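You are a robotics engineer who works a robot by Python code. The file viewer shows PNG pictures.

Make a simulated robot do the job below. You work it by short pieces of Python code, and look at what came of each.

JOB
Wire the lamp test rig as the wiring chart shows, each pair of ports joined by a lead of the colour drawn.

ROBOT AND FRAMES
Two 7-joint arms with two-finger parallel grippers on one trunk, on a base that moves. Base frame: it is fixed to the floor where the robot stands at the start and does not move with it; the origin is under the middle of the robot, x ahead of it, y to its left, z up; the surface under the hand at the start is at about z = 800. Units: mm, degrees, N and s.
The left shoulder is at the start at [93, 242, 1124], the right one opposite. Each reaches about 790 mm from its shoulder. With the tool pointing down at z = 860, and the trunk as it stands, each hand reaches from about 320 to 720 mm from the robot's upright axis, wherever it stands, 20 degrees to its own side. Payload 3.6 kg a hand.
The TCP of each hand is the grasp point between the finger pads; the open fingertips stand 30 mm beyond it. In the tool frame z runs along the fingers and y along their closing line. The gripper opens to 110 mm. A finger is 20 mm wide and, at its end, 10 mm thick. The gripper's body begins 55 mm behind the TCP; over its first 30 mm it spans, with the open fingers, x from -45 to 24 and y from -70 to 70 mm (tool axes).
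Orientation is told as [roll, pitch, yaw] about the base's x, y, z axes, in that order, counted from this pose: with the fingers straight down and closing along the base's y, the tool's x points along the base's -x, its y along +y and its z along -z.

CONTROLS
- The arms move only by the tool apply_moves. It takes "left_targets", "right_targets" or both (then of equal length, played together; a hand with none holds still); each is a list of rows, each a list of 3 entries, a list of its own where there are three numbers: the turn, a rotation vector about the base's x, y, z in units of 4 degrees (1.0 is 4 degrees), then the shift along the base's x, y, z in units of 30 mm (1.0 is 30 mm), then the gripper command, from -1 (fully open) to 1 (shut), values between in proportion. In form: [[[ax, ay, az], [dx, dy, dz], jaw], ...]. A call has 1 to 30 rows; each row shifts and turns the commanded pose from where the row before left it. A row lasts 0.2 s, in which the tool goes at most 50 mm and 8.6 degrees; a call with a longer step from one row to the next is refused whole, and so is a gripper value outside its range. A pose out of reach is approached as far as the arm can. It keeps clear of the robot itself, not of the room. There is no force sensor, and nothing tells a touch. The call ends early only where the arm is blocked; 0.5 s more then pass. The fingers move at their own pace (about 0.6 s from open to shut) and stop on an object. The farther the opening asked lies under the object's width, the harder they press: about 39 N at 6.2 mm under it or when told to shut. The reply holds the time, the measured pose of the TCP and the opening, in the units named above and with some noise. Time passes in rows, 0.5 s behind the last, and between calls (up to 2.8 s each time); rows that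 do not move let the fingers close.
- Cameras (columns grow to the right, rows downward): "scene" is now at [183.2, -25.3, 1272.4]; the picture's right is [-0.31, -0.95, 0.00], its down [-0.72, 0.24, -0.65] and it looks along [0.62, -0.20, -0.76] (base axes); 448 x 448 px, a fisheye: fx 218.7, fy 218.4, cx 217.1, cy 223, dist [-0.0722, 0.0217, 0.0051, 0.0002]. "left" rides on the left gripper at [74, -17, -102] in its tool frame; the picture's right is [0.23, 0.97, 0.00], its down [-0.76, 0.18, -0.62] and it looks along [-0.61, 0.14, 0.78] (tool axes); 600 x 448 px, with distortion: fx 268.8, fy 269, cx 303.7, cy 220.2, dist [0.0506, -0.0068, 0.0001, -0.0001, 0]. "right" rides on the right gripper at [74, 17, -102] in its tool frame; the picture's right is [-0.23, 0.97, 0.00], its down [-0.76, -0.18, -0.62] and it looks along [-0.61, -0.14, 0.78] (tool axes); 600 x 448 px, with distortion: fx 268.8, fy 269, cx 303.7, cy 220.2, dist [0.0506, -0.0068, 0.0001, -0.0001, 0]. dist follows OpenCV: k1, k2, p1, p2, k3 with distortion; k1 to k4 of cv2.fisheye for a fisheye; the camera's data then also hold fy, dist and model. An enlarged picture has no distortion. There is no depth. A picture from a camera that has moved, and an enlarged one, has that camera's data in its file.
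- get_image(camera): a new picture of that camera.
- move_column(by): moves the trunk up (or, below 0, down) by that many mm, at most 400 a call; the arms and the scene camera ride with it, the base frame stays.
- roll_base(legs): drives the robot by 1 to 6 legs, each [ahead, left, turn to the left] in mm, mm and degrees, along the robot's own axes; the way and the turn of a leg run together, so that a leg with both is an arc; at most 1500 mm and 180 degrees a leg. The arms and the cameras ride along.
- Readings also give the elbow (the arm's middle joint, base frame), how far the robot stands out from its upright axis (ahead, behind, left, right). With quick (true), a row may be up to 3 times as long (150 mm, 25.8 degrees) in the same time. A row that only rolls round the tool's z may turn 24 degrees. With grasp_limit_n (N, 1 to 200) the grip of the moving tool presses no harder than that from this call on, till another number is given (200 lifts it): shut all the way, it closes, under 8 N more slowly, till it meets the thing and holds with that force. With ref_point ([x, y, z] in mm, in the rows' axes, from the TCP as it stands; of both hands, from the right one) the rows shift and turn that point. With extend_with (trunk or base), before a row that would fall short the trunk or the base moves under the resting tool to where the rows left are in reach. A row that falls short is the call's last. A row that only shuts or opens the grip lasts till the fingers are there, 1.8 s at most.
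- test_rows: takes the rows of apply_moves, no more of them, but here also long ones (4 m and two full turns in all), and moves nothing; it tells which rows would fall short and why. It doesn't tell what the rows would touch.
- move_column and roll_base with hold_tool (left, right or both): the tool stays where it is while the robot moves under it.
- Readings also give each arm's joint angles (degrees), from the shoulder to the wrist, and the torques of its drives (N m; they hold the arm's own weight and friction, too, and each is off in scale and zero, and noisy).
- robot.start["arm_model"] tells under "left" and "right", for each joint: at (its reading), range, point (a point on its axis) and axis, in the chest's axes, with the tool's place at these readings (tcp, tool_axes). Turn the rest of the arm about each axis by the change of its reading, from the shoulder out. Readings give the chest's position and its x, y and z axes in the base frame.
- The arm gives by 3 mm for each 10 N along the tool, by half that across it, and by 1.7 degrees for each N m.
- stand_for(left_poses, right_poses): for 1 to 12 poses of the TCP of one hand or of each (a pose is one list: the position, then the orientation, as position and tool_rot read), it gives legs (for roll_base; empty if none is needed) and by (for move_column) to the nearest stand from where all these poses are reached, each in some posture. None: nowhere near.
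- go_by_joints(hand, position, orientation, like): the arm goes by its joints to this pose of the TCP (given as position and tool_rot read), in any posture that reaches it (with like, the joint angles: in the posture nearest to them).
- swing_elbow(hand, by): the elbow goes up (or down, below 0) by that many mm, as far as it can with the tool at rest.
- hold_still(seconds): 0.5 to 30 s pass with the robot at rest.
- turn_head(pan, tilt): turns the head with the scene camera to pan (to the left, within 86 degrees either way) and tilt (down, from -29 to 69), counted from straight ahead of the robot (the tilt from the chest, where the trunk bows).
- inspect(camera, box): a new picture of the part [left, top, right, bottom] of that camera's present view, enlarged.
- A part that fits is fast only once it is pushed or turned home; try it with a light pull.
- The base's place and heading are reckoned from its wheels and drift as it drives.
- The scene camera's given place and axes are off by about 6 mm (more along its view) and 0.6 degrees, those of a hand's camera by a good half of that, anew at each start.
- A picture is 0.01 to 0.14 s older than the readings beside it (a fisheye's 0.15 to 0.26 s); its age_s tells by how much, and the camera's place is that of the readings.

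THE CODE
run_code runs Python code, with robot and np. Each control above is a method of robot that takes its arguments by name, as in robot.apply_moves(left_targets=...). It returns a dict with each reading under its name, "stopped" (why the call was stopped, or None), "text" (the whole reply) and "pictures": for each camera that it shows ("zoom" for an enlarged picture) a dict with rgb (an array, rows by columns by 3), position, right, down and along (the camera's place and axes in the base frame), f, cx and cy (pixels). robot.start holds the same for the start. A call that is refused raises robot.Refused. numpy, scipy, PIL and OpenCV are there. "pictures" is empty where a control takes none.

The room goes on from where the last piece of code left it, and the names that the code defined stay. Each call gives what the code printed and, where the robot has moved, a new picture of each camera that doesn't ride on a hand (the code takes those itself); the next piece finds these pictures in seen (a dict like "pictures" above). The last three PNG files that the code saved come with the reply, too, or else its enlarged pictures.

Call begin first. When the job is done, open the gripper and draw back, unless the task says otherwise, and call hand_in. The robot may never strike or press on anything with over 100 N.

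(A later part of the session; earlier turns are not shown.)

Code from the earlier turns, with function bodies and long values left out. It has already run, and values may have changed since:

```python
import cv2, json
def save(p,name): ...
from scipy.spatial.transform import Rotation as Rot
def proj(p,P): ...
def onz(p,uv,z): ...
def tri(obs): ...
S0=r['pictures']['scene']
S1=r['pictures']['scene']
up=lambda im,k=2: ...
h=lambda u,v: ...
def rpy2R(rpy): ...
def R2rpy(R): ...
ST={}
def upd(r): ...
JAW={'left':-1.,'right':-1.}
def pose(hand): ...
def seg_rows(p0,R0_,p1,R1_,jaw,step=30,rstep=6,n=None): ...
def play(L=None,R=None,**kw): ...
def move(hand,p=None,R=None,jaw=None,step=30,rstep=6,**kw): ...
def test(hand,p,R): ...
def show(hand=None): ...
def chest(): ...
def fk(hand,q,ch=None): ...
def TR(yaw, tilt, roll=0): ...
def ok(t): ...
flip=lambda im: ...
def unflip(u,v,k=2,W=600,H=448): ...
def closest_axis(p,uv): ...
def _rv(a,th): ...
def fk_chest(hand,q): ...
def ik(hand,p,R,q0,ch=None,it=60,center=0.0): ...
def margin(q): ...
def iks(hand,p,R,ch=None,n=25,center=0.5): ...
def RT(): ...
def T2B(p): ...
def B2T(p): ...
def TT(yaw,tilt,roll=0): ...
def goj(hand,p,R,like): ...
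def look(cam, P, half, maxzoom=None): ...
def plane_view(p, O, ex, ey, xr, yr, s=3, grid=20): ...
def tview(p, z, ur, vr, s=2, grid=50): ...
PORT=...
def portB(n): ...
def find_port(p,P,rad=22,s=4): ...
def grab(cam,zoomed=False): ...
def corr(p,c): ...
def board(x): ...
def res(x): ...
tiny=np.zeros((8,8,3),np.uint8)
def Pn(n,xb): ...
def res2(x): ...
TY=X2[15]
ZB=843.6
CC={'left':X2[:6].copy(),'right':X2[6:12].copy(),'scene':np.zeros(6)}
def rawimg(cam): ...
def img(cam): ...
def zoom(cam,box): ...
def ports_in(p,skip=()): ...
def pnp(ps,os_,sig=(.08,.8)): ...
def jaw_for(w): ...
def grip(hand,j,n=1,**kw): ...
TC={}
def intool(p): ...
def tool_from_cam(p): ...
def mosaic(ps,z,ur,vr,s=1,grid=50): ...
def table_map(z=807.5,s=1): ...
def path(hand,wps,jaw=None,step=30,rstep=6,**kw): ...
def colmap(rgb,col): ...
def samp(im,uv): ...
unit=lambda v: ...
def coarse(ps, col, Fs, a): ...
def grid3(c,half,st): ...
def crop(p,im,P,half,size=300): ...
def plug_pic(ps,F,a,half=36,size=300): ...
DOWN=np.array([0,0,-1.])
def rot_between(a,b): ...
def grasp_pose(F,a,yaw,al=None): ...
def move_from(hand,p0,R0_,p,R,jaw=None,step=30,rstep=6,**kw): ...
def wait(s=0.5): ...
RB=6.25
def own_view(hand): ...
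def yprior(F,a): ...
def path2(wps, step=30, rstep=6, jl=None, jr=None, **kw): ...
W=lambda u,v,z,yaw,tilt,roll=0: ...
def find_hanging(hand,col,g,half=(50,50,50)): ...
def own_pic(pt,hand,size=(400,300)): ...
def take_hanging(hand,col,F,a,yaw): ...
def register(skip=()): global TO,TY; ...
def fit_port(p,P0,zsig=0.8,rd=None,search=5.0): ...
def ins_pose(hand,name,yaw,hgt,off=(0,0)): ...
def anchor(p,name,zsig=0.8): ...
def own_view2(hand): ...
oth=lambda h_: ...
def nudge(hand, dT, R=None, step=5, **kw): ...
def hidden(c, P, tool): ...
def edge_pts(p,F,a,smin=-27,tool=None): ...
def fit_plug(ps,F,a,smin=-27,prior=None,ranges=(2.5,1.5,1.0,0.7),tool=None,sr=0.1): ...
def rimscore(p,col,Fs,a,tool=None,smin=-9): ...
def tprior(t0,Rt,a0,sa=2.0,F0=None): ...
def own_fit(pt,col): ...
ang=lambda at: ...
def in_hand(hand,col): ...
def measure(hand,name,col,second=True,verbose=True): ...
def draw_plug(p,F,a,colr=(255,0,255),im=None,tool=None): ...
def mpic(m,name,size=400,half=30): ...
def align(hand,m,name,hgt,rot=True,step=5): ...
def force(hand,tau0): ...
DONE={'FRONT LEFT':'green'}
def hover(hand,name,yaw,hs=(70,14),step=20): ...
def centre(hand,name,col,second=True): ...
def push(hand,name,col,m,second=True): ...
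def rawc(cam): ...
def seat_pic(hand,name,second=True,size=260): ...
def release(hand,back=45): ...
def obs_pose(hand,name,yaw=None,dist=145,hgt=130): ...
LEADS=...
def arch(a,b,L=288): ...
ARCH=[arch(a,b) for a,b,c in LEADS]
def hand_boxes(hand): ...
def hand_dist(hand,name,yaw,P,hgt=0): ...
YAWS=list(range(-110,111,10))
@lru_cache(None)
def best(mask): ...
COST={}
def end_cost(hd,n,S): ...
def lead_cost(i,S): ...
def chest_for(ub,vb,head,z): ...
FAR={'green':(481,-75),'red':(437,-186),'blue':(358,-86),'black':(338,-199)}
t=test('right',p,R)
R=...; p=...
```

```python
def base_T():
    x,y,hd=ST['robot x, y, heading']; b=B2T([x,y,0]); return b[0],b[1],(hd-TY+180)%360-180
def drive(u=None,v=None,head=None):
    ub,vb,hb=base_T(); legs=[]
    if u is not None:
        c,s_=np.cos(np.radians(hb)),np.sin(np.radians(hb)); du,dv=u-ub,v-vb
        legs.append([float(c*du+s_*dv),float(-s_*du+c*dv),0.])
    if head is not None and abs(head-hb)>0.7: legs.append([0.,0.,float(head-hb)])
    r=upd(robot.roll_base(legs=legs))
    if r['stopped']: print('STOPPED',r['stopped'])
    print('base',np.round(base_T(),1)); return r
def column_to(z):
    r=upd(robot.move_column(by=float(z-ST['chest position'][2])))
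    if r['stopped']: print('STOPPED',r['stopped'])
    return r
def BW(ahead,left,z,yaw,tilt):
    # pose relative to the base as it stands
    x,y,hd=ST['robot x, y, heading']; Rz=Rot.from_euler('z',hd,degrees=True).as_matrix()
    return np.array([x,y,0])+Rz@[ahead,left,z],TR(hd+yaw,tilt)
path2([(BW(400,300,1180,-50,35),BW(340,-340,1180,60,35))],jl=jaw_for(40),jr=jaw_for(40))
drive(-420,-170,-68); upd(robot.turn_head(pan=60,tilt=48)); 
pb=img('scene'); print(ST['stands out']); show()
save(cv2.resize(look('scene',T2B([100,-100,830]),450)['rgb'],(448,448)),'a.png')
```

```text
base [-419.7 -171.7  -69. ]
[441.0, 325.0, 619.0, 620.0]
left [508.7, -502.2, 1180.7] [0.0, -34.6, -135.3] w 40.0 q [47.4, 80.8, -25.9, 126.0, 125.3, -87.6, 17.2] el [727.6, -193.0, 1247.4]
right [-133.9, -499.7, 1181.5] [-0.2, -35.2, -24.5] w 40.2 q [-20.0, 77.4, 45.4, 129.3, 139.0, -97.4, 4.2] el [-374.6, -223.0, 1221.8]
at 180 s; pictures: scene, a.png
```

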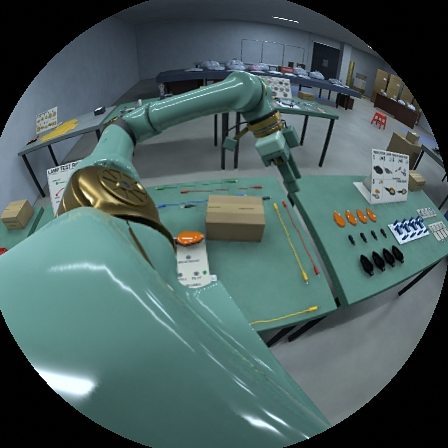

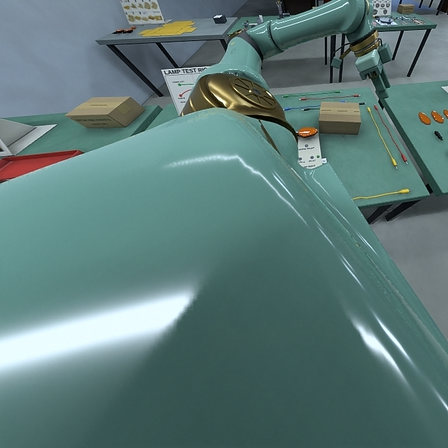

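```python
ZT=801.; ZP=ZT+RB
def find_lying(hand,col,uv,ang0,half=25,dang=12):
    # uv: guess of body centre in T ; ang0: heading of the pin in T
    C=T2B([uv[0],uv[1],ZP]); p=look(hand,C,half+50); best=(-9,)
    for an in np.arange(ang0-dang,ang0+dang+.1,4):
        a=RT()@[np.cos(np.radians(an)),np.sin(np.radians(an)),0]; Fs=grid3(C+a*15,(half,half,0),1.5); s=coarse([p],col,Fs,a)
        if s.max()>best[0]: best=(s.max(),Fs[s.argmax()],a)
    F,a,e=fit_plug([p],best[1],best[2],prior=lambda F,a:np.array([(F[2]-ZP)/0.05,a[2]/0.005]),ranges=(2,1.2,0.8),sr=0.3)
    aT=a@RT(); print('lying',col,'sc %.2f e %.2f'%(best[0],e),'centre',B2T(F-a*15),'ang %.1f'%np.degrees(np.arctan2(aT[1],aT[0])))
    return F,a,p,best[0]
def rollR(yaw,tilt,rl,toward=0):
    # lean the tool by rl so that the fingers point towards heading `toward`
    ax=RT()@[np.sin(np.radians(toward)),-np.cos(np.radians(toward)),0]
    return Rot.from_rotvec(ax*np.radians(rl)).as_matrix()@TT(yaw,tilt)
drive(-340,-172)
R=rollR(-90,0,6); print(R[:,2]@RT())
wps=[(T2B([250,-280,1120]),rollR(-90,15,6)),(T2B([428,-186,920]),R)]
path('left',wps,step=25); wait(0.5); show('left')
F,a,p,sc=find_lying('left','red',(437,-186),90); save(np.hstack([flip(img('left')['rgb']),plug_pic([p],F,a,45,448)]),'a.png')
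```

```text
base [-340.3 -171.4  -68.8]
[ 0.1  -0.   -0.99]
left [984.1, -375.6, 918.1] [6.1, -0.3, -106.2] w 40.0 q [35.1, 89.0, -65.9, 65.6, 117.6, -62.1, -30.0] el [803.3, -175.1, 1253.2]
lying red sc 1.00 e 0.47 centre [ 438.73 -200.16  807.25] ang 87.2
at 187 s; pictures: scene, a.png
```

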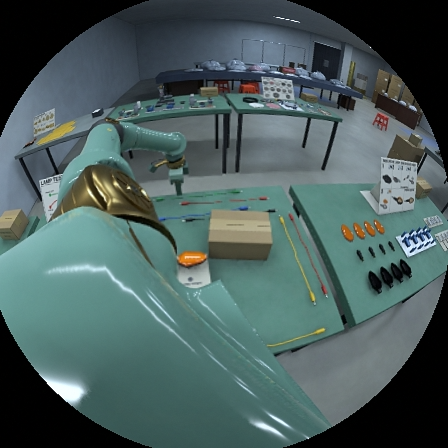

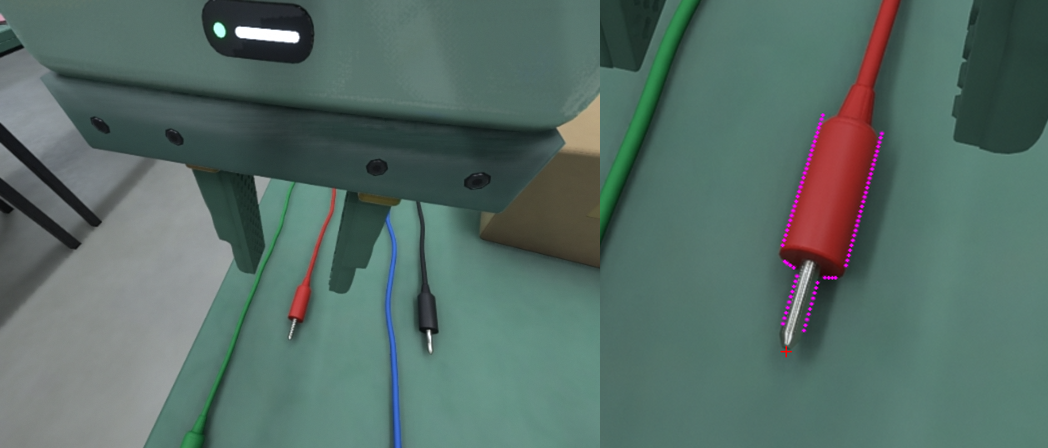

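```python
def pick(hand,F,a,p,rl=0,toward=0,tilt=0,dyaw=0,zt=803.5,w=28):
    aT=a@RT(); yaw=np.degrees(np.arctan2(-aT[1],-aT[0]))+dyaw; R=rollR(yaw,tilt,rl,toward)
    C=F-a*16; C[2]=ZP; tz=R[:,2]; tcp=C-tz*(30-(ZP-zt)/-tz[2])
    t0,Rt=tool_from_cam(p); JAW[hand]=jaw_for(w); mid=tcp-tz*35
    rows=seg_rows(t0,Rt,mid,R,JAW[hand],20,6)+[[[0,0,0],[0,0,0],JAW[hand]]]+seg_rows(mid,R,tcp,R,JAW[hand],10,6)
    play(**{hand[0].upper():rows}); grip(hand,1.0,2); print('picked',B2T(pose(hand)[0]),'aim',B2T(tcp),'w',ST[hand+'_width'])
    move_from(hand,tcp,R,tcp+[0,0,50],R,step=15); return 9<ST[hand+'_width']<13
good=pick('left',F,a,p,rl=6); print(good); t,R=pose('left'); pa=look('left',t+R@[0,0,27],50)
if good:
    path('left',[(T2B([415,-260,1000]),rollR(-90,10,6)),(T2B([380,-360,1120]),rollR(-90,15,6)),(T2B([340,-440,1190]),rollR(-80,20,4)),(T2B([300,-450,1290]),rollR(-80,25,0))],step=20); wait(0.5)
show('left'); pb=look('scene',T2B([320,-450,1050]),330)
save(np.hstack([flip(cv2.resize(pa['rgb'],(400,300))),cv2.resize(pb['rgb'],(300,300))]),'a.png')
```

```text
picked [ 436.39 -201.82  833.5 ] aim [ 435.94 -201.16  833.34] w 10.8
True
left [787.3, -598.2, 1287.6] [-0.2, -25.1, -96.0] w 10.7 q [89.4, 68.6, -45.7, 82.2, 129.3, -130.5, 46.3] el [788.1, -287.6, 1283.9]
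at 198 s; pictures: scene, a.png
```

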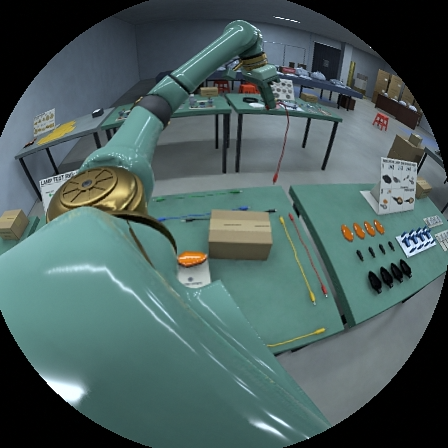

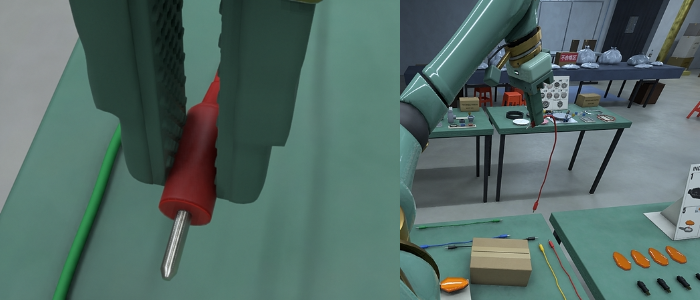

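```python
def go_home(u=-478,v=0):
    ub,vb,hb=base_T()
    if abs(hb)>5:
        drive(min(ub,-430),vb,0)
    drive(u,v,0); upd(robot.turn_head(pan=0,tilt=50))
def BY(yaw): return base_T()[2]+yaw
def regrasp1(A,col):
    B_=oth(A); sg=1 if A=='left' else -1; zc=ST['chest position'][2]
    two=lambda a_,b_:(a_,b_) if A=='left' else (b_,a_)
    JAW[B_]=jaw_for(60)
    path2([two(BW(430,sg*140,zc+12,-sg*80,30),BW(420,-sg*190,zc-190,sg*75,38)),two(None,BW(425,-sg*90,zc-235,sg*80,38))],step=25); wait(1.5)
    F,a,ps,sc,e=find_hanging(B_,col,BW(438,sg*60,zc-305,0,0)[0],(54,54,45)); pic=plug_pic(ps,F,a,45,300)
    if sc<0.55 or e>1.0: print('unsure'); return False,pic
    good,pic2=take_hanging(B_,col,F,a,BY(sg*80)); return good,pic2
def regrasp2(A,col):
    B_=oth(A); sg=1 if A=='left' else -1; zc=ST['chest position'][2]
    two=lambda a_,b_:(a_,b_) if A=='left' else (b_,a_)
    path2([two(BW(433,sg*140,zc-48,-sg*80,35),BW(438,-sg*40,zc-208,sg*80,30)),two(BW(438,sg*140,zc-178,-sg*80,45),BW(438,-sg*55,zc-78,sg*80,25)),two(BW(443,sg*65,zc-248,-sg*80,58),BW(438,-sg*55,zc+12,sg*80,20))],step=25)
    grip(A,jaw_for(50),2); move(A,*BW(428,sg*125,zc-208,-sg*80,35),step=20); wait(1.5)
    F,a,ps,sc,e=find_hanging(A,col,BW(440,sg*5,zc-280,0,0)[0],(45,45,36)); pic=plug_pic(ps,F,a,45,300)
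    if sc<0.55 or e>1.0: print('unsure'); return False,pic
    good,pic2=take_hanging(A,col,F,a,BY(-sg*80)); return good,pic2
column_to(1378)
move('left',*BW(440,200,1390,-70,30),step=25); show('left')
go_home(); register(DONE)
good,pic=regrasp1('left','red'); print(good); save(pic,'a.png'); show()
```

```text
left [487.2, -570.7, 1390.6] [0.2, -30.0, -155.0] w 10.7 q [89.3, 50.0, -51.9, 103.7, 144.9, -118.5, 28.3] el [734.2, -360.9, 1383.4]
base [-430.3 -171.    -0.1]
base [-477.5   -2.2   -0.1]
register 29 shift [ 0.72 -1.41 -0.19] rms 0.13
hang right score 0.85 [ -28.44   68.36 1069.96] [ 0.    0.09 -1.  ] e 0.39
hang right score 0.90 [ -32.42   56.56 1070.75] [-0.01  0.05 -1.  ] e 0.35
unsure, not grasping
False
left [614.4, 62.7, 1389.4] [-0.3, -29.8, -96.1] w 10.7 q [90.9, 40.7, -54.1, 102.2, 145.6, -117.8, 26.2] el [554.8, 381.0, 1388.0]
right [555.7, -136.9, 1144.6] [0.2, -38.5, 63.9] w 49.9 q [-65.6, 147.1, 44.4, 110.8, 131.3, -20.5, -31.3] el [333.8, -409.5, 1459.7]
at 220 s; pictures: scene, a.png
```

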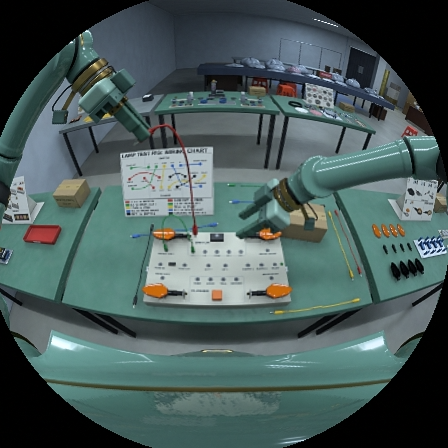

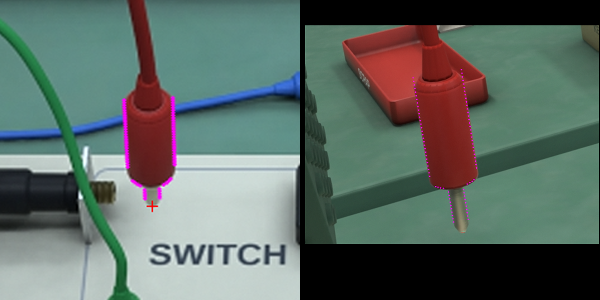

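```python
move('right',*BW(420,-250,1180,70,35)); show('right')
goj('right',*BW(440,-230,1190,65,35),[60,35,-55,105,100,-85,10]); show('right')
move('right',*BW(425,-90,1143,80,38)); show('right'); wait(0.5)
g=T2B([-32,57,1070])
for i in range(4):
    F,a,ps,sc,e=find_hanging('right','red',g,(18,18,9)); wait(0.5)
save(plug_pic(ps,F,a,45,200),'a.png')
```

```text
right [496.1, -307.6, 1180.8] [0.0, -35.3, 53.9] w 49.9 q [-49.5, 116.6, 34.5, 115.6, 134.5, -42.1, -34.0] el [182.2, -489.5, 1455.7]
right [521.8, -294.0, 1190.1] [-0.1, -35.0, 48.8] w 49.9 q [54.2, 63.1, -49.7, 114.6, 113.3, -81.6, 1.9] el [186.4, -484.7, 1290.5]
right [548.5, -153.9, 1142.1] [-0.1, -38.1, 64.0] w 49.9 q [53.4, 42.4, -57.4, 112.0, 102.7, -80.6, 0.5] el [269.5, -432.4, 1235.3]
hang right score 0.85 [ -32.02   54.42 1068.67] [-0.01  0.04 -1.  ] e 0.49
hang right score 0.85 [ -32.19   54.41 1063.66] [-0.01  0.04 -1.  ] e 0.48
hang right score 0.85 [ -32.11   54.46 1063.66] [-0.01  0.04 -1.  ] e 0.48
hang right score 0.85 [ -32.16   54.44 1063.77] [-0.01  0.04 -1.  ] e 0.46
at 230 s; pictures: scene, a.png
```

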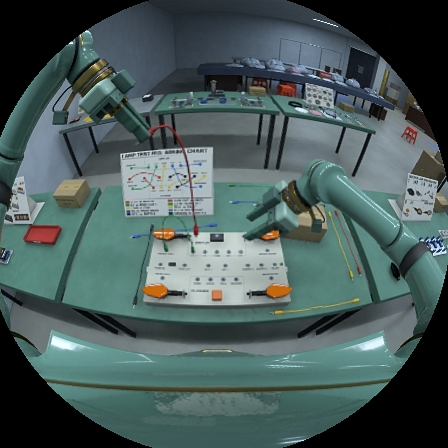

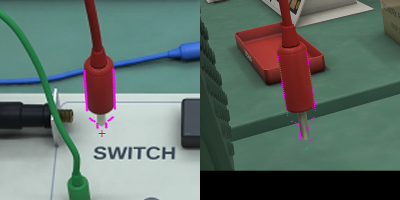

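```python
def rim_refine(ps,col,F,a,rng=9):
    ds=np.arange(-rng,rng+.01,0.25); tot=0
    for p in ps:
        m=colmap(p['rgb'],col); P,N,K=edge_pts(p,F,a,-3); P,N=P[K==1],N[K==1]; Q=P[None]+ds[:,None,None]*a
        tot=tot+sum((samp(m,proj(p,Q-a*d))-samp(m,proj(p,Q+a*d))).mean(1) for d in (0.7,1.5,3))/3
    return F+a*ds[tot.argmax()],tot.max()/len(ps)
def find_hanging(hand,col,g,half=(50,50,50)):
    ps=[look('scene',g,max(half)*1.5+25),look(hand,g+[0,0,6],max(half)*1.2+36)]
    a=DOWN; Fs=grid3(g,half,3 if max(half)>20 else 1.5); sc=coarse(ps,col,Fs,a); F=Fs[sc.argmax()]
    Fs=grid3(F,(3,3,3),1); best=(-9,)
    for du in (-.36,-.24,-.12,0,.12,.24,.36):
        for dv in (-.36,-.24,-.12,0,.12,.24,.36):
            a=unit([du,dv,-1]); Fc=Fs+(a-DOWN)*15; s_=coarse(ps,col,Fc,a)-0.05*np.hypot(du,dv)
            if s_.max()>best[0]: best=(s_.max(),Fc[s_.argmax()],a)
    F,a,e=fit_plug(ps,best[1],best[2],ranges=(2.5,1.5)); F,rs=rim_refine(ps,col,F,a)
    F,a,e=fit_plug(ps,F,a,ranges=(1.2,0.8)); print('hang',hand,'sc %.2f rim %.2f'%(best[0],rs),B2T(F),a@RT(),'e %.2f'%e)
    return F,a,ps,min(best[0],rs+0.15),e
def take_hanging(hand,col,F,a,yaw):
    p,R=grasp_pose(F,a,yaw)
    move(hand,p-R[:,2]*45-unit(R[:,2]*[1,1,0])*25,R,jaw=jaw_for(50),step=25); wait(0.5)
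    for i in range(4):
        F2,a2,ps,sc,e=find_hanging(hand,col,F,(15,15,9)); d=np.linalg.norm(F2-F); F=F2
        if d<3: break
        wait(1.3)
    pic=plug_pic(ps,F2,a2,40,240)
    if sc<0.5 or e>0.9 or d>3: print('unsure, not grasping'); return False,pic
    t0,Rt=tool_from_cam(ps[1]); p,R=grasp_pose(F2,a2,yaw)
    move_from(hand,t0,Rt,p,R,step=15); grip(hand,1.0,2); print('w',ST[hand+'_width'],'q',np.round(ST[hand+'_joint angles']))
    pt=in_hand(hand,col); return 9<ST[hand+'_width']<13,np.hstack([pic,own_pic(pt,hand,(320,240))])
F,a,ps,sc,e=find_hanging('right','red',g,(18,18,9))
good,pic=take_hanging('right','red',F,a,BY(80)); print(good)
if good:
    good,pic2=regrasp2('left','red'); print(good)
    pic=np.vstack([pic,cv2.resize(pic2,(pic.shape[1],int(pic2.shape[0]*pic.shape[1]/pic2.shape[1])))])
save(pic,'a.png')
```

```text
hang right sc 0.85 rim 0.72 [ -32.09   54.28 1068.67] [-0.01  0.04 -1.  ] e 0.50
hang right sc 1.00 rim 0.94 [ -30.62   54.39 1067.86] [-0.01  0.04 -1.  ] e 0.24
w 11.6 q [ 57.  20. -66.  96.  90. -79.   8.]
in hand right [14.02  0.77 37.78] ang 34.8 e 0.15 sc 1.00
True
hang left sc 0.98 rim 0.74 [ -39.88    5.14 1106.7 ] [-0.05 -0.35 -0.94] e 0.31
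hang left sc 0.98 rim 0.89 [ -40.4     4.46 1105.46] [-0.05 -0.35 -0.94] e 0.34
w 11.6 q [ 38.  27. -40. 103. 104. -81.  -9.]
in hand left [16.13 -0.09 38.54] ang 34.7 e 0.18 sc 0.97
True
at 246 s; pictures: scene, a.png
```

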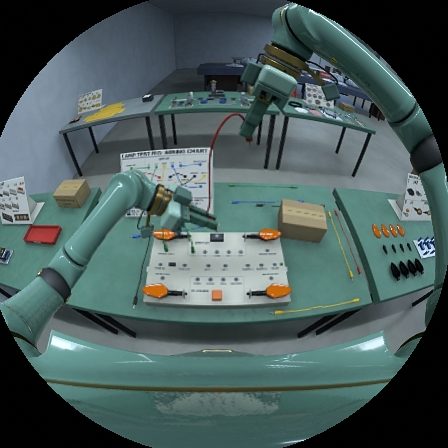

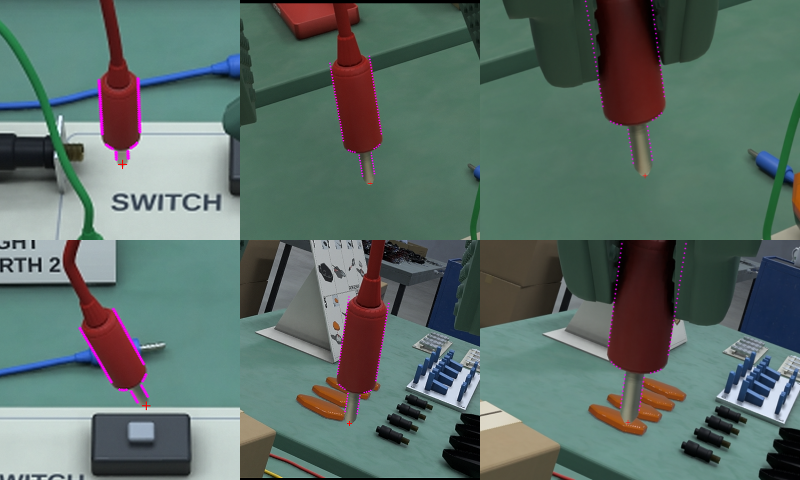

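```python
def hand_cloud(hand,p,R):
    pts=[]
    for c,hs in hand_boxes(hand): pts.append(grid3(c,hs,1e9) if False else np.array(c)+np.array([[i,j,k] for i in(-1,0,1) for j in(-1,-.5,0,.5,1) for k in(-1,-.5,0,.5,1)])*hs)
    return p+np.vstack(pts)@R.T
def dist_to_hand(hand,p,R,P):
    Q=(P-p)@R; d=np.full(len(P),1e9)
    for c,hs in hand_boxes(hand):
        q=np.abs(Q-c)-hs; d=np.minimum(d,np.linalg.norm(np.maximum(q,0),axis=1)+np.minimum(q.max(1),0))
    return d.min()
def clear(hand,p,R):
    o={}
    for (a,b,c),A in zip(LEADS,ARCH):
        if a in DONE and b in DONE:
            d=dist_to_hand(hand,p,R,T2B(A+[0,0,ZB]))
            if d<25: o[a+'/'+b]=int(d)
    return o
def hh(pl,pr): return int(dist_to_hand('left',*pl,hand_cloud('right',*pr)))
def back(yaw,d): return (-d*np.cos(np.radians(yaw)),-d*np.sin(np.radians(yaw)))
def level():
    zc=ST['chest position'][2]
    hi='left' if pose('left')[0][2]>pose('right')[0][2] else 'right'
    w1={'left':BW(430,90,zc-190,-70,35),'right':BW(430,-90,zc-190,70,35)}; w1[hi]=BW(430,75 if hi=='left' else -75,zc-80,-70 if hi=='left' else 70,30)
    path2([(w1['left'],w1['right']),(BW(420,85,zc-150,-55,35),BW(420,-85,zc-150,55,35))],step=25)
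    column_to(1285)
def insert(hand,name,col,second=True):
    good,m=centre(hand,name,col,second); A=mpic(m,name,240,22) if m else tiny
    if good:
        good,m2=push(hand,name,col,m,second); A=np.hstack([A,seat_pic(hand,name,second,240)])
    print(name,'seated' if good else 'NOT DONE'); return good,A
level(); in_hand('left','red'); in_hand('right','red')
pl=ins_pose('left','FUSE OUT',-50,14); pr=ins_pose('right','FEED',50,75,(-15,-75))
print(hh(pl,pr),clear('left',*pl),clear('right',*pr))
path2([(ins_pose('left','FUSE OUT',-50,190,back(-50,50)),ins_pose('right','FEED',50,200,(-30,-75))),(ins_pose('left','FUSE OUT',-50,60,back(-50,15)),ins_pose('right','FEED',50,100,(-15,-75))),(pl,pr)],step=22); wait(0.5)
good,A=insert('left','FUSE OUT','red'); save(A,'a.png')
```

```text
in hand left [15.91  0.02 38.98] ang 34.6 e 0.22 sc 0.96
in hand right [14.03  0.73 37.86] ang 34.9 e 0.23 sc 0.99
76 {} {}
 own (72, 0.025, array([0.08, 1.27, 1.51])) tip [ 0.65 -1.64 10.98] ang 34.6 e 0.12 sc 0.96
 two (72, 0.026, array([-1.25, -0.38,  1.07])) tip [ 1.06 -2.01 10.33] Ft [15.68  0.05 39.76] ang 35.9 axis [-0.02  0.01 -1.  ] e 0.28 sc 0.96
  tip [-0.77  0.19  6.34] own [-1.07  0.45  6.91] e 0.19 s2 0.99
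  tip [-0.38  0.12  3.84] own [-0.77  0.47  4.5 ] e 0.16 s2 0.96
  entered [ 0.15  0.11 -4.14] by readings -4.0
   cmd -12  z -9.6  F [-1.  2.  5.];   cmd -17  z -12.8  F [-3.  3. 13.];   cmd -20  z -17.3  F [-1.  1.  8.];   cmd -22  z -17.3  F [-4.  4. 16.];   cmd -24  z -16.9  F [-5.  4. 21.];
FUSE OUT seated
at 262 s; pictures: scene, a.png
```

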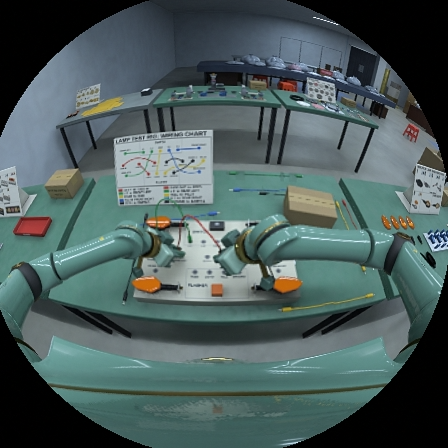

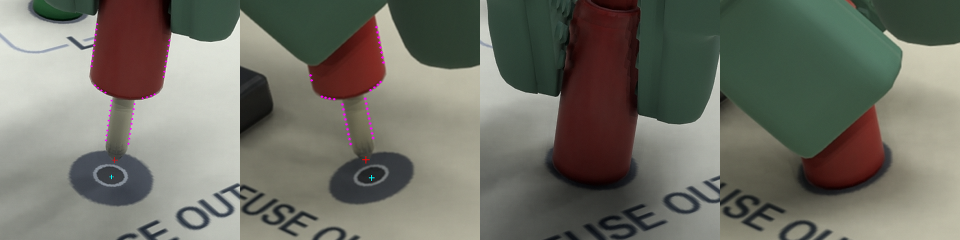

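```python
release('left'); DONE['FUSE OUT']='red'
po=obs_pose('left','FEED',-65,160,130); pr=ins_pose('right','FEED',50,14); print(hh(po,pr))
move('left',*po,jaw=jaw_for(30),step=22); grip('left',-1,2)
path('right',[ins_pose('right','FEED',50,50,back(50,12)),pr],step=20); wait(0.5)
good,A=insert('right','FEED','red')
if good:
    release('right'); DONE['FEED']='red'
    path2([(W(-130,260,1060,-60,35),W(-110,-30,1040,55,35)),(BW(400,300,1150,-55,35),BW(400,-270,1150,55,35))],step=25,jl=jaw_for(40),jr=jaw_for(30)); wait(0.5)
    pb=look('scene',T2B([20,60,880]),220); save(pb['rgb'],'b.png')
save(A,'a.png'); show()
```

```text
91
 own (72, 0.032, array([-0.82,  0.34,  0.47])) tip [ 1.38 -0.15 14.19] ang 34.7 e 0.12 sc 0.99
 two (72, 0.026, array([-0.7 ,  2.4 ,  1.31])) tip [ 2.25  0.67 13.32] Ft [13.44  0.62 39.35] ang 35.2 axis [-0.01 -0.   -1.  ] e 0.09 sc 1.00
  tip [-0.39 -0.41  5.  ] own [-1.11 -1.09  5.72] e 0.17 s2 1.00
  tip [-0.06  0.93  4.6 ] own [-0.71  0.3   5.26] e 0.17 s2 1.00
  tip [ 0.3  -0.12  4.05] own [-0.4  -0.78  4.74] e 0.14 s2 1.00
  entered [ 0.08  0.09 -3.91] by readings -3.7
   cmd -12  z -9.9  F [-1. -2.  4.];   cmd -17  z -12.1  F [ 1. -0.  9.];   cmd -20  z -15.5  F [-0. -1.  8.];   cmd -22  z -15.8  F [-1. -2. 13.];   cmd -24  z -15.7  F [-2. -2. 17.];
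FEED seated
left [631.3, 225.0, 1150.0] [0.0, -34.9, -71.3] w 39.8 q [65.5, 84.4, -54.9, 125.7, 121.7, -74.4, 4.3] el [412.5, 550.2, 1275.8]
right [472.5, -322.8, 1150.0] [0.1, -35.3, 39.0] w 30.2 q [77.3, 82.4, -67.2, 128.4, 118.1, -72.0, 9.4] el [121.1, -508.1, 1273.6]
at 284 s; pictures: scene, b.png, a.png
```

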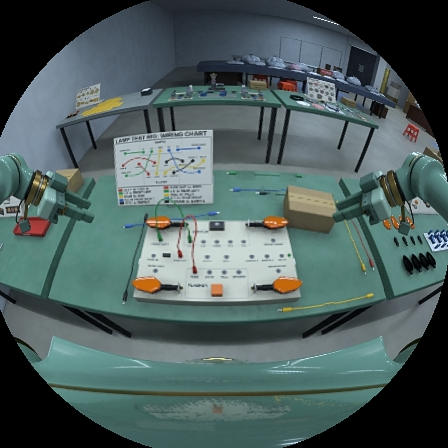

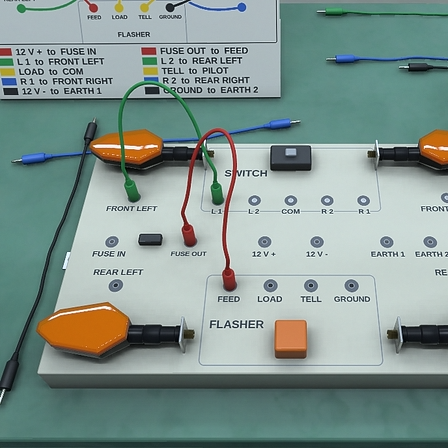

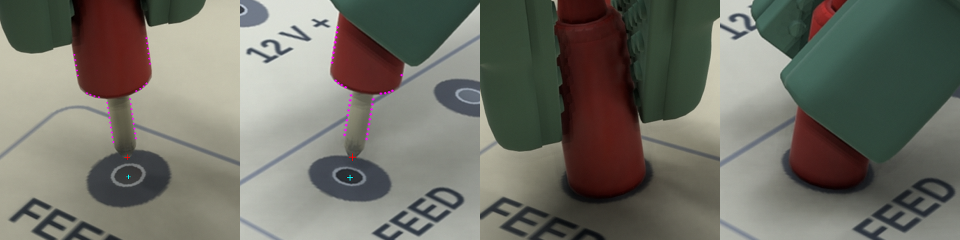

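```python
QG=[60,35,-55,105,100,-85,10]
def carry():
    zc=ST['chest position'][2]
    path2([(BW(460,220,zc-110,-55,35),BW(440,-200,zc-110,55,35))],jl=jaw_for(36),jr=jaw_for(36))
    for hd in ('left','right'):
        q=ST[hd+'_joint angles']
        if q[0]<15 or q[1]>90 or q[2]>-5 or q[5]>-30 or q[4]<30: print('posture',hd,q); goj(hd,*pose(hd),QG)
def go_far(vb=-160,ub=-338,head=-68):
    carry(); drive(-430,vb,head); drive(ub,vb); upd(robot.turn_head(pan=60,tilt=48))
go_far(-140,-336); column_to(1252)
R=rollR(-90,0,9); wps=[(T2B([250,-250,1130]),rollR(-90,15,9)),(T2B([420,-110,1000]),R),(T2B([466,-88,910]),R)]
path('left',wps,step=25); wait(0.5); show('left'); print(B2T(ST['left_elbow']))
F,a,p,sc=find_lying('left','green',(481,-88),90); save(np.hstack([flip(cv2.resize(img('left')['rgb'],(400,300))),plug_pic([p],F,a,45,300)]),'a.png')
```

```text
base [-431.  -142.4  -70.3]
base [-339.8 -136.8  -70.3]
left [1047.9, -295.8, 909.8] [8.9, 0.0, -106.3] w 36.0 q [68.9, 95.8, -102.8, 60.5, 124.9, -58.6, -43.9] el [816.2, -130.2, 1240.2]
[ 198.55    6.69 1240.2 ]
lying green sc 0.99 e 0.49 centre [485.79 -93.64 807.25] ang 89.6
at 301 s; pictures: scene, a.png
```

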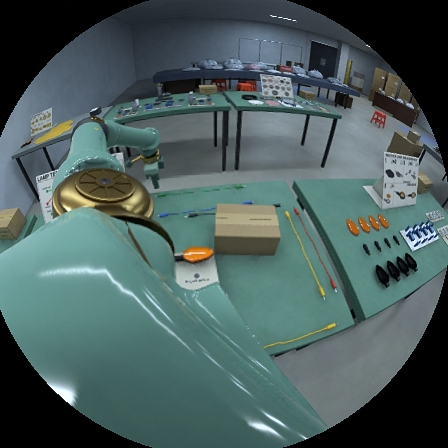

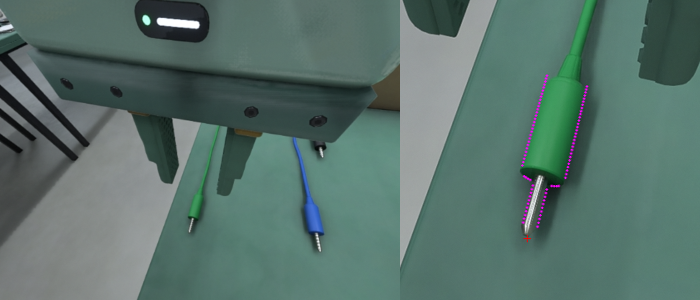

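```python
F1,a1,e=fit_plug([p],F,a,prior=lambda F,a:np.array([a[2]/0.005]),ranges=(1.2,0.8,0.6),sr=0.01); print('free z',B2T(F1-a1*15),e)
X,e=tri([(corr(S0,CC['scene']),np.array([186.,92])),(corr(S1,CC['scene']),np.array([187.,153]))]); print('chart top right',B2T(X),e); CH_TR=X
X2_,e=tri([(corr(S0,CC['scene']),np.array([189.,163])),(corr(S1,CC['scene']),np.array([190.,209]))]); print('chart bottom right',B2T(X2_),e); CH_BR=X2_
def segdist(A,Bq,P):
    t=np.clip((P-A)@(Bq-A)/((Bq-A)@(Bq-A)),0,1); return np.linalg.norm(P-A-t[:,None]*(Bq-A),axis=1).min()
edge=CH_TR+np.linspace(0,1,30)[:,None]*(CH_BR-CH_TR); edge=np.vstack([edge,CH_TR+np.linspace(0,300,20)[:,None]*RT()[:,1]])
R=rollR(-90,0,9); tcp=F-a*16-R[:,2]*26
for q0 in (ST['left_joint angles'],[20,70,-50,50,100,-70,-20],[0,60,-20,50,100,-70,-20]):
    q,e=ik('left',tcp,R,q0); pts=fk('left',q)[2]; print(np.round(q),round(e,4),'elbow',B2T(pts[3]),'wrist',B2T(pts[5]),'forearm-chart',segdist(pts[3],pts[5],edge),'hand',dist_to_hand('left',tcp,R,edge))
pb=look('scene',CH_TR,250); save(pb['rgb'],'a.png')
```

```text
free z [485.64 -93.44 807.83] 0.4520173451448119
chart top right [ 438.19   24.74 1058.1 ] [array([-0.,  0.]), array([ 0., -0.])]
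chart bottom right [300.7   20.49 787.04] [array([-0.5,  0. ]), array([ 0.4, -0. ])]
[  59.   79. -114.   38.  152.  -50.  -64.] 0.0 elbow [ 214.13  -64.1  1182.7 ] wrist [ 452.03  -94.74 1020.58] forearm-chart 115.38058120035083 hand 32.91656933658346
[ 13.  76. -40.  38. 120. -60. -53.] 0.0001 elbow [ 202.89  -38.66 1156.97] wrist [ 452.02  -94.74 1020.57] forearm-chart 111.26001763187128 hand 32.91656933658346
[  4.  71. -11.  38. 103. -69. -50.] 0.0 elbow [ 193.49  -31.76 1134.63] wrist [ 452.01  -94.75 1020.57] forearm-chart 109.80936267257519 hand 32.91656933658346
at 301 s; pictures: a.png
```

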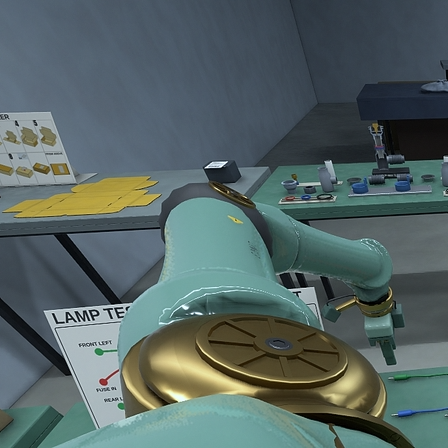

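```python
good=pick('left',F,a,p,rl=9); print(good); t,R=pose('left'); pa=look('left',t+R@[0,0,27],50); pic=flip(cv2.resize(pa['rgb'],(320,240)))
if good:
    path('left',[(T2B([465,-170,1000]),rollR(-90,10,9)),(T2B([420,-270,1120]),rollR(-90,15,8)),(T2B([370,-340,1190]),rollR(-80,20,4)),(T2B([300,-380,1262]),rollR(-80,25,0))],step=20); wait(0.5)
    show('left'); pb=look('scene',T2B([320,-400,1050]),330); pic=np.hstack([pic,cv2.resize(pb['rgb'],(240,240))])
save(pic,'a.png')
```

```text
picked [480.22 -94.13 834.5 ] aim [481.69 -94.64 833.13] w 11.1
True
left [806.7, -530.4, 1261.3] [0.1, -24.8, -96.3] w 11.0 q [95.4, 80.0, -53.4, 90.5, 134.9, -126.8, 45.5] el [814.8, -216.0, 1263.8]
at 312 s; pictures: scene, a.png
```

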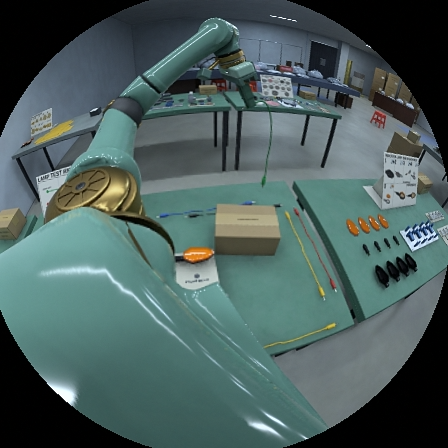

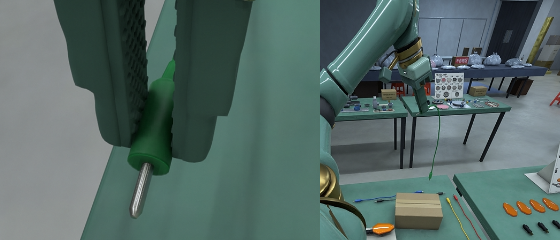

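```python
def stack(*ims):
    w=max(i.shape[1] for i in ims); return np.vstack([np.pad(i,((0,0),(0,w-i.shape[1]),(0,0))) for i in ims])
def both(A,col):
    good,pic=regrasp1(A,col)
    if good:
        good,pic2=regrasp2(A,col); pic=stack(pic,pic2)
    print('both hold' if good else 'REGRASP INCOMPLETE'); return good,pic
column_to(1390)
move('left',*BW(440,200,1402,-70,30),step=25)
go_home(); register(DONE)
good,pic=both('left','green'); save(pic,'a.png')
```

```text
base [-424.9 -135.8    1.3]
base [-477.4   -4.4   -0.1]
register 25 shift [-0.14 -5.37 -0.71] rms 0.23
hang right sc 0.99 rim 0.63 [ -29.67   61.18 1079.92] [-0.    0.06 -1.  ] e 0.42
hang right sc 0.99 rim 0.77 [ -31.18   54.53 1080.77] [-0.01  0.04 -1.  ] e 0.39
hang right sc 0.99 rim 0.80 [ -31.17   54.31 1080.93] [-0.01  0.04 -1.  ] e 0.38
w 11.5 q [ 61.  20. -71.  94.  92. -74.   6.]
in hand right [13.16  0.69 37.13] ang 35.0 e 0.16 sc 0.99
hang left sc 0.98 rim 0.91 [ -36.98    3.43 1119.81] [-0.05 -0.34 -0.94] e 0.29
hang left sc 0.98 rim 0.92 [ -36.96    3.17 1118.78] [-0.04 -0.33 -0.94] e 0.25
w 11.6 q [ 37.  24. -37. 102. 103. -86.  -8.]
in hand left [13.87  0.05 37.93] ang 34.9 e 0.22 sc 0.92
both hold
at 347 s; pictures: scene, a.png
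```

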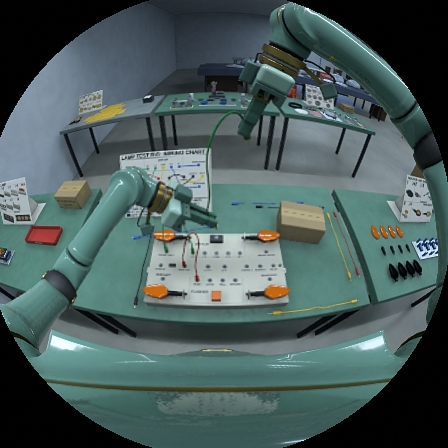

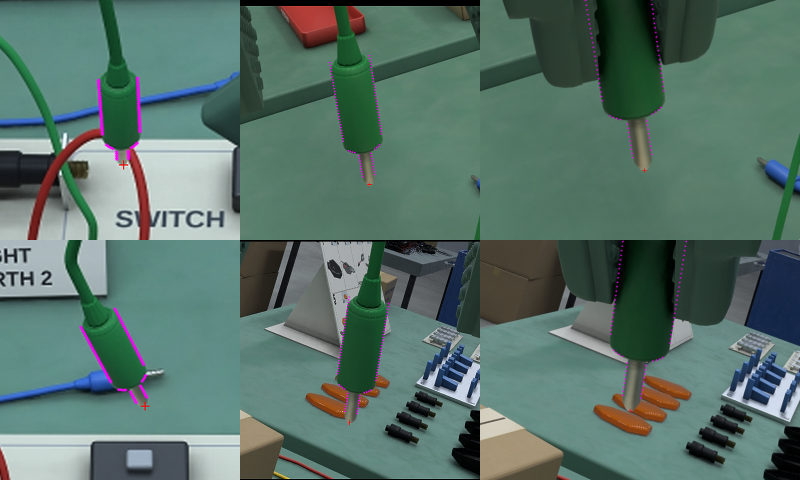

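```python
BIAS={'left':0.4,'right':1.3}
_own_fit=own_fit
def own_fit(pt,col):
    Ft,at,e,sc=_own_fit(pt,col); return Ft+unit(Ft-pt['position'])*BIAS[pt['cam']],at,e,sc
level(); in_hand('left','green'); in_hand('right','green'); register(DONE)
pl=ins_pose('left','REAR LEFT',-50,14); pr=ins_pose('right','L2',68,95,(-12,-5))
print(hh(pl,pr),clear('left',*pl),clear('right',*pr))
path2([(ins_pose('left','REAR LEFT',-50,200,(0,0)),ins_pose('right','L2',60,210,(-30,-10))),(ins_pose('left','REAR LEFT',-50,70,back(-50,10)),pr),(pl,pr)],step=20); wait(0.5)
pb=look('scene',T2B([0,110,900]),180); save(pb['rgb'],'b.png')
good,A=insert('left','REAR LEFT','green'); save(A,'a.png')
```

```text
in hand left [13.56  0.09 38.36] ang 34.4 e 0.30 sc 0.89
in hand right [12.57  0.56 38.56] ang 34.6 e 0.26 sc 0.87
register 25 shift [-0.12  0.14  0.09] rms 0.28
155 {} {}
 own (72, 0.036, array([-1.6 ,  1.11,  0.77])) tip [ 1.36 -2.94 10.52] ang 34.5 e 0.30 sc 0.78
 two (42, 0.032, array([-1.35, -4.78,  2.76])) tip [ 0.88 -2.46 10.74] Ft [13.91 -0.06 37.82] ang 35.2 axis [-0.01  0.01 -1.  ] e 0.23 sc 1.00
  tip [-0.47  0.15  6.43] own [ 0.1  -0.45  6.14] e 0.31 s2 1.00
  tip [ 0.15 -1.22  4.  ] own [ 0.62 -1.65  3.56] e 0.31 s2 1.00
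  tip [0.52 0.07 4.49] own [ 1.13 -0.49  4.05] e 0.33 s2 1.00
  tip [-0.33  0.93  4.75] own [0.29 0.35 4.41] e 0.29 s2 1.00
REAR LEFT NOT DONE
at 360 s; pictures: scene, b.png, a.png
```

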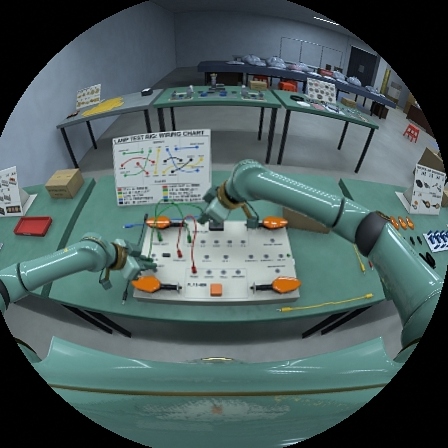

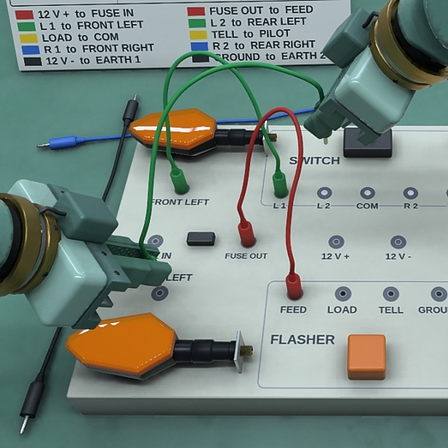

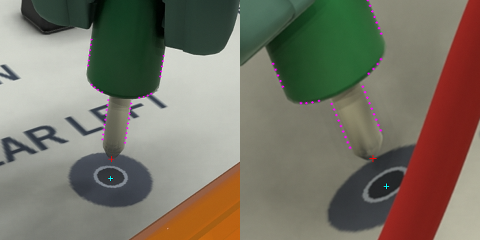

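```python
def centre(hand,name,col,second=True):
    m=measure(hand,name,col,second)
    for i in range(7):
        if m is None or m['sc']<0.5 or np.hypot(*m['tip'][:2])>8 or np.linalg.norm(m['tip']-m['tip1'])>2.5: print('unsure'); return False,m
        d=np.hypot(*m['tip'][:2])
        if i>0 and d<0.6+0.07*i and m['tip'][2]<7.5: return True,m
        if i==0: align(hand,m,name,5.5,rot=True)
        else: nudge(hand,np.r_[-0.55*m['tip'][:2],min(0,4.5-m['tip'][2])*0.7])
        wait(0.5); m=measure(hand,name,col,second,verbose=False)
        if m: print('  tip',m['tip'],'own',m['tip1'],'e %.2f s2 %.2f'%(m['e'],m['s2']))
    return False,m
def push(hand,name,col,m,second=True):
    zz=lambda:np.mean([pose(hand)[0][2],tool_from_cam(img(hand))[0][2]])
    z0=zz(); h0=m['tip'][2]
    nudge(hand,np.r_[-0.6*m['tip'][:2],-4-h0],step=2.5); wait(0.5)
    m2=measure(hand,name,col,second,verbose=False); z1=zz()
    print('  entered',None if m2 is None else m2['tip'],'by readings %.1f'%(h0+z1-z0))
    if (m2 is None and h0+z1-z0>-2) or (m2 is not None and (m2['tip'][2]>-2.2 or np.hypot(*m2['tip'][:2])>1.8)): nudge(hand,[0,0,9]); print('did not enter'); return False,m2
    tau0=np.array(ST[hand+'_joint torques']); cz=-4
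    for d in (8,5,3,2,2):
        nudge(hand,[0,0,-d],step=2.5); cz-=d; Fv=force(hand,tau0); z2=zz()
        print('   %d: z %.1f F %.0f'%(cz,h0+z2-z0,Fv[2]),end=';')
        if Fv[2]>28: break
    print(); nudge(hand,[0,0,-17.5-cz],step=3)
    return (h0+z2-z0)<-14.5,m2
def release(hand,back=45,w=20):
    grip(hand,jaw_for(w),2); t,R=pose(hand); move_from(hand,t,R,t-R[:,2]*back,R,step=12)
nudge('left',[0,0,12]); move('left',*ins_pose('left','REAR LEFT',-80,15),step=10,rstep=4)
t,R=pose('right'); move('right',t+RT()@[-10,0,0],R); wait(0.5)
good,A=insert('left','REAR LEFT','green'); save(A,'a.png')
```

```text
own (72, 0.031, array([-0.43,  1.  ,  1.93])) tip [ 1.03 -1.96 13.26] ang 34.6 e 0.12 sc 0.91
 two (72, 0.031, array([ 0.39, -3.89,  4.19])) tip [ 0.95 -1.68 13.53] Ft [13.82 -0.02 37.94] ang 34.5 axis [-0.01  0.   -1.  ] e 0.19 sc 1.00
  tip [-0.41  1.06  5.99] own [-0.24  0.55  5.73] e 0.16 s2 1.00
  tip [ 0.34 -0.57  5.32] own [ 0.46 -0.89  5.04] e 0.20 s2 1.00
  entered [ 0.17 -0.27 -4.31] by readings -3.6
   -12: z -10.5 F 6;   -17: z -12.4 F 11;   -20: z -15.6 F 9;   -22: z -16.7 F 14;   -24: z -16.7 F 20;
REAR LEFT seated
at 372 s; pictures: scene, a.png
```

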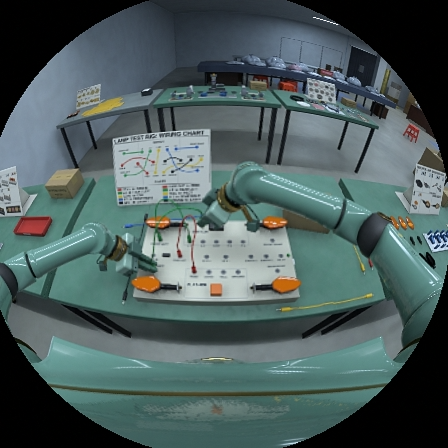

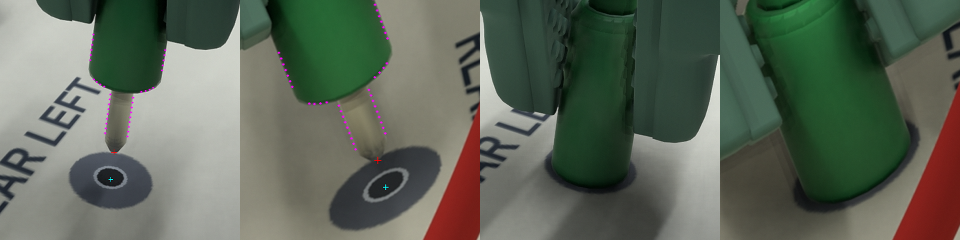

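```python
def obstacles():
    P=[]
    for (a,b,c),A in zip(LEADS,ARCH):
        if a in DONE or b in DONE: P.append(T2B(A+[0,0,ZB]))
    return np.vstack(P)
def choose_obs(hand,name,other):
    O=obstacles(); tgt=portB(name)+[0,0,8]; co=other[0]+other[1]@TC[oth(hand)][0]; sg=-1 if hand=='left' else 1; res_=[]
    plugs=np.array([portB(n)+[0,0,z] for n in DONE for z in (5,15,25,35)]); oc=hand_cloud(oth(hand),*other)
    for yaw in range(-10,111,5):
        for dist,hgt in ((145,130),(170,170),(150,215),(200,220),(110,235)):
            p,R=obs_pose(hand,name,sg*yaw,dist,hgt); c=p+R@TC[hand][0]
            fingers=p+np.array([[0,y,z] for y in (-68,-55,55,68) for z in (30,0,-30)])@R.T
            d1=min(dist_to_hand(hand,p,R,O),np.linalg.norm(O[:,None]-fingers,axis=2).min()-10); d2=min(dist_to_hand(hand,p,R,oc),dist_to_hand(oth(hand),*other,fingers)-10)
            an=np.degrees(np.arccos(unit(c-tgt)@unit(co-tgt)))
            if d1<25 or d2<35 or an<40: continue
            los=min(segdist(tgt,c,plugs)-6,segdist(tgt,c,O)+3,16)
            q,e=ik(hand,p,R,QG,center=0.3,it=40)
            if e>3e-3 or margin(q)<15 or q[1]>85: continue
            res_.append((los*1.5+min(an,80)*0.2-np.linalg.norm(c-tgt)*0.03+min(d1,50)*0.1,sg*yaw,dist,hgt,int(d1),int(d2),int(an),int(los)))
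    res_.sort(reverse=True); print('obs',res_[0][1:]); return obs_pose(hand,name,*res_[0][1:4])
def to_obs(hand,po):
    t,R=pose(hand); zt=max(t[2],po[0][2],ZB+215); bk=unit(R[:,2]*[1,1,0])
    wps=[(t-bk*45+[0,0,40],R),(np.r_[(t-bk*60)[:2],zt],R),(np.r_[po[0][:2],zt],po[1]),po]
    path(hand,wps,step=25); grip(hand,-1,1)
release('left'); DONE['REAR LEFT']='green'
pr=ins_pose('right','L2',50,14); po=choose_obs('left','L2',pr); to_obs('left',po)
path('right',[ins_pose('right','L2',55,55,back(50,12)),pr],step=15); wait(0.5)
pb=look('scene',T2B([0,110,900]),180); save(pb['rgb'],'b.png')
good,A=insert('right','L2','green'); save(A,'a.png')
```

```text
obs (-70, 200, 220, 75, 144, 79, 11)
 own (72, 0.035, array([-0.74, -0.53,  2.03])) tip [-0.64 -1.22 13.78] ang 34.7 e 0.20 sc 0.99
 two (72, 0.035, array([-0.46,  2.35,  1.31])) tip [-0.8  -1.38 13.79] Ft [12.73  0.63 38.18] ang 35.4 axis [-0. -0. -1.] e 0.27 sc 0.53
  tip [ 0.13 -1.03  5.46] own [ 0.67 -0.5   5.04] e 0.23 s2 0.81
  tip [-0.47  0.09  4.9 ] own [0.03 0.58 4.52] e 0.22 s2 0.87
  entered [ 0.21  0.11 -3.63] by readings -3.8
   -12: z -10.9 F 4;   -17: z -13.2 F 10;   -20: z -15.9 F 10;   -22: z -17.6 F 12;   -24: z -17.8 F 15;
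L2 seated
at 388 s; pictures: scene, b.png, a.png
```

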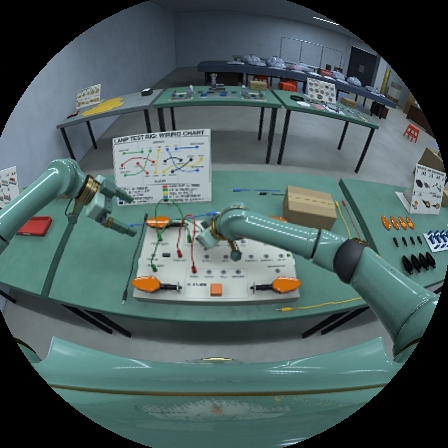

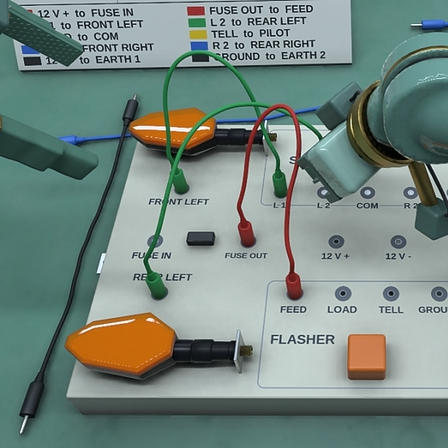

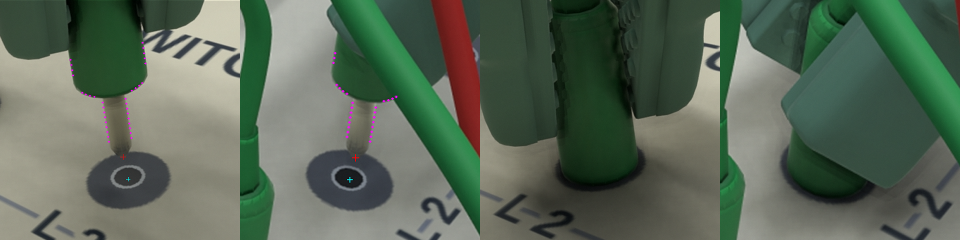

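```python
def leave(hand):
    t,R=pose(hand); bk=unit(R[:,2]*[1,1,0]); path(hand,[(t-bk*40+[0,0,50],R),(np.r_[(t-bk*70)[:2],ZB+260],R)],step=25)
def board_pic(name='b.png',c=(0,0),half=300,size=520):
    pb=look('scene',T2B([c[0],c[1],890]),half); save(cv2.resize(pb['rgb'],(size,size),interpolation=cv2.INTER_CUBIC),name)
release('right'); DONE['L2']='green'; leave('right'); carry(); wait(0.5); board_pic(c=(20,110),half=190,size=448)
drive(-460,-260,0)
path('right',[(T2B([-60,-560,1080]),TT(15,15)),(T2B([-50,-617,925]),TT(0,0))],step=25); wait(0.5); show('right')
F,a,p,sc=find_lying('right','red',(-38,-617),180); save(np.hstack([flip(cv2.resize(img('right')['rgb'],(400,300))),plug_pic([p],F,a,45,300)]),'a.png')
```

```text
base [-467.4 -256.9    0.5]
right [396.1, -661.7, 926.5] [0.2, 0.0, -17.0] w 36.3 q [62.0, 65.7, -80.8, 103.3, 97.9, -87.2, 65.0] el [132.5, -741.9, 1209.1]
lying red sc 1.00 e 0.24 centre [ -41.12 -619.11  807.25] ang -179.0
at 401 s; pictures: scene, b.png, a.png
```

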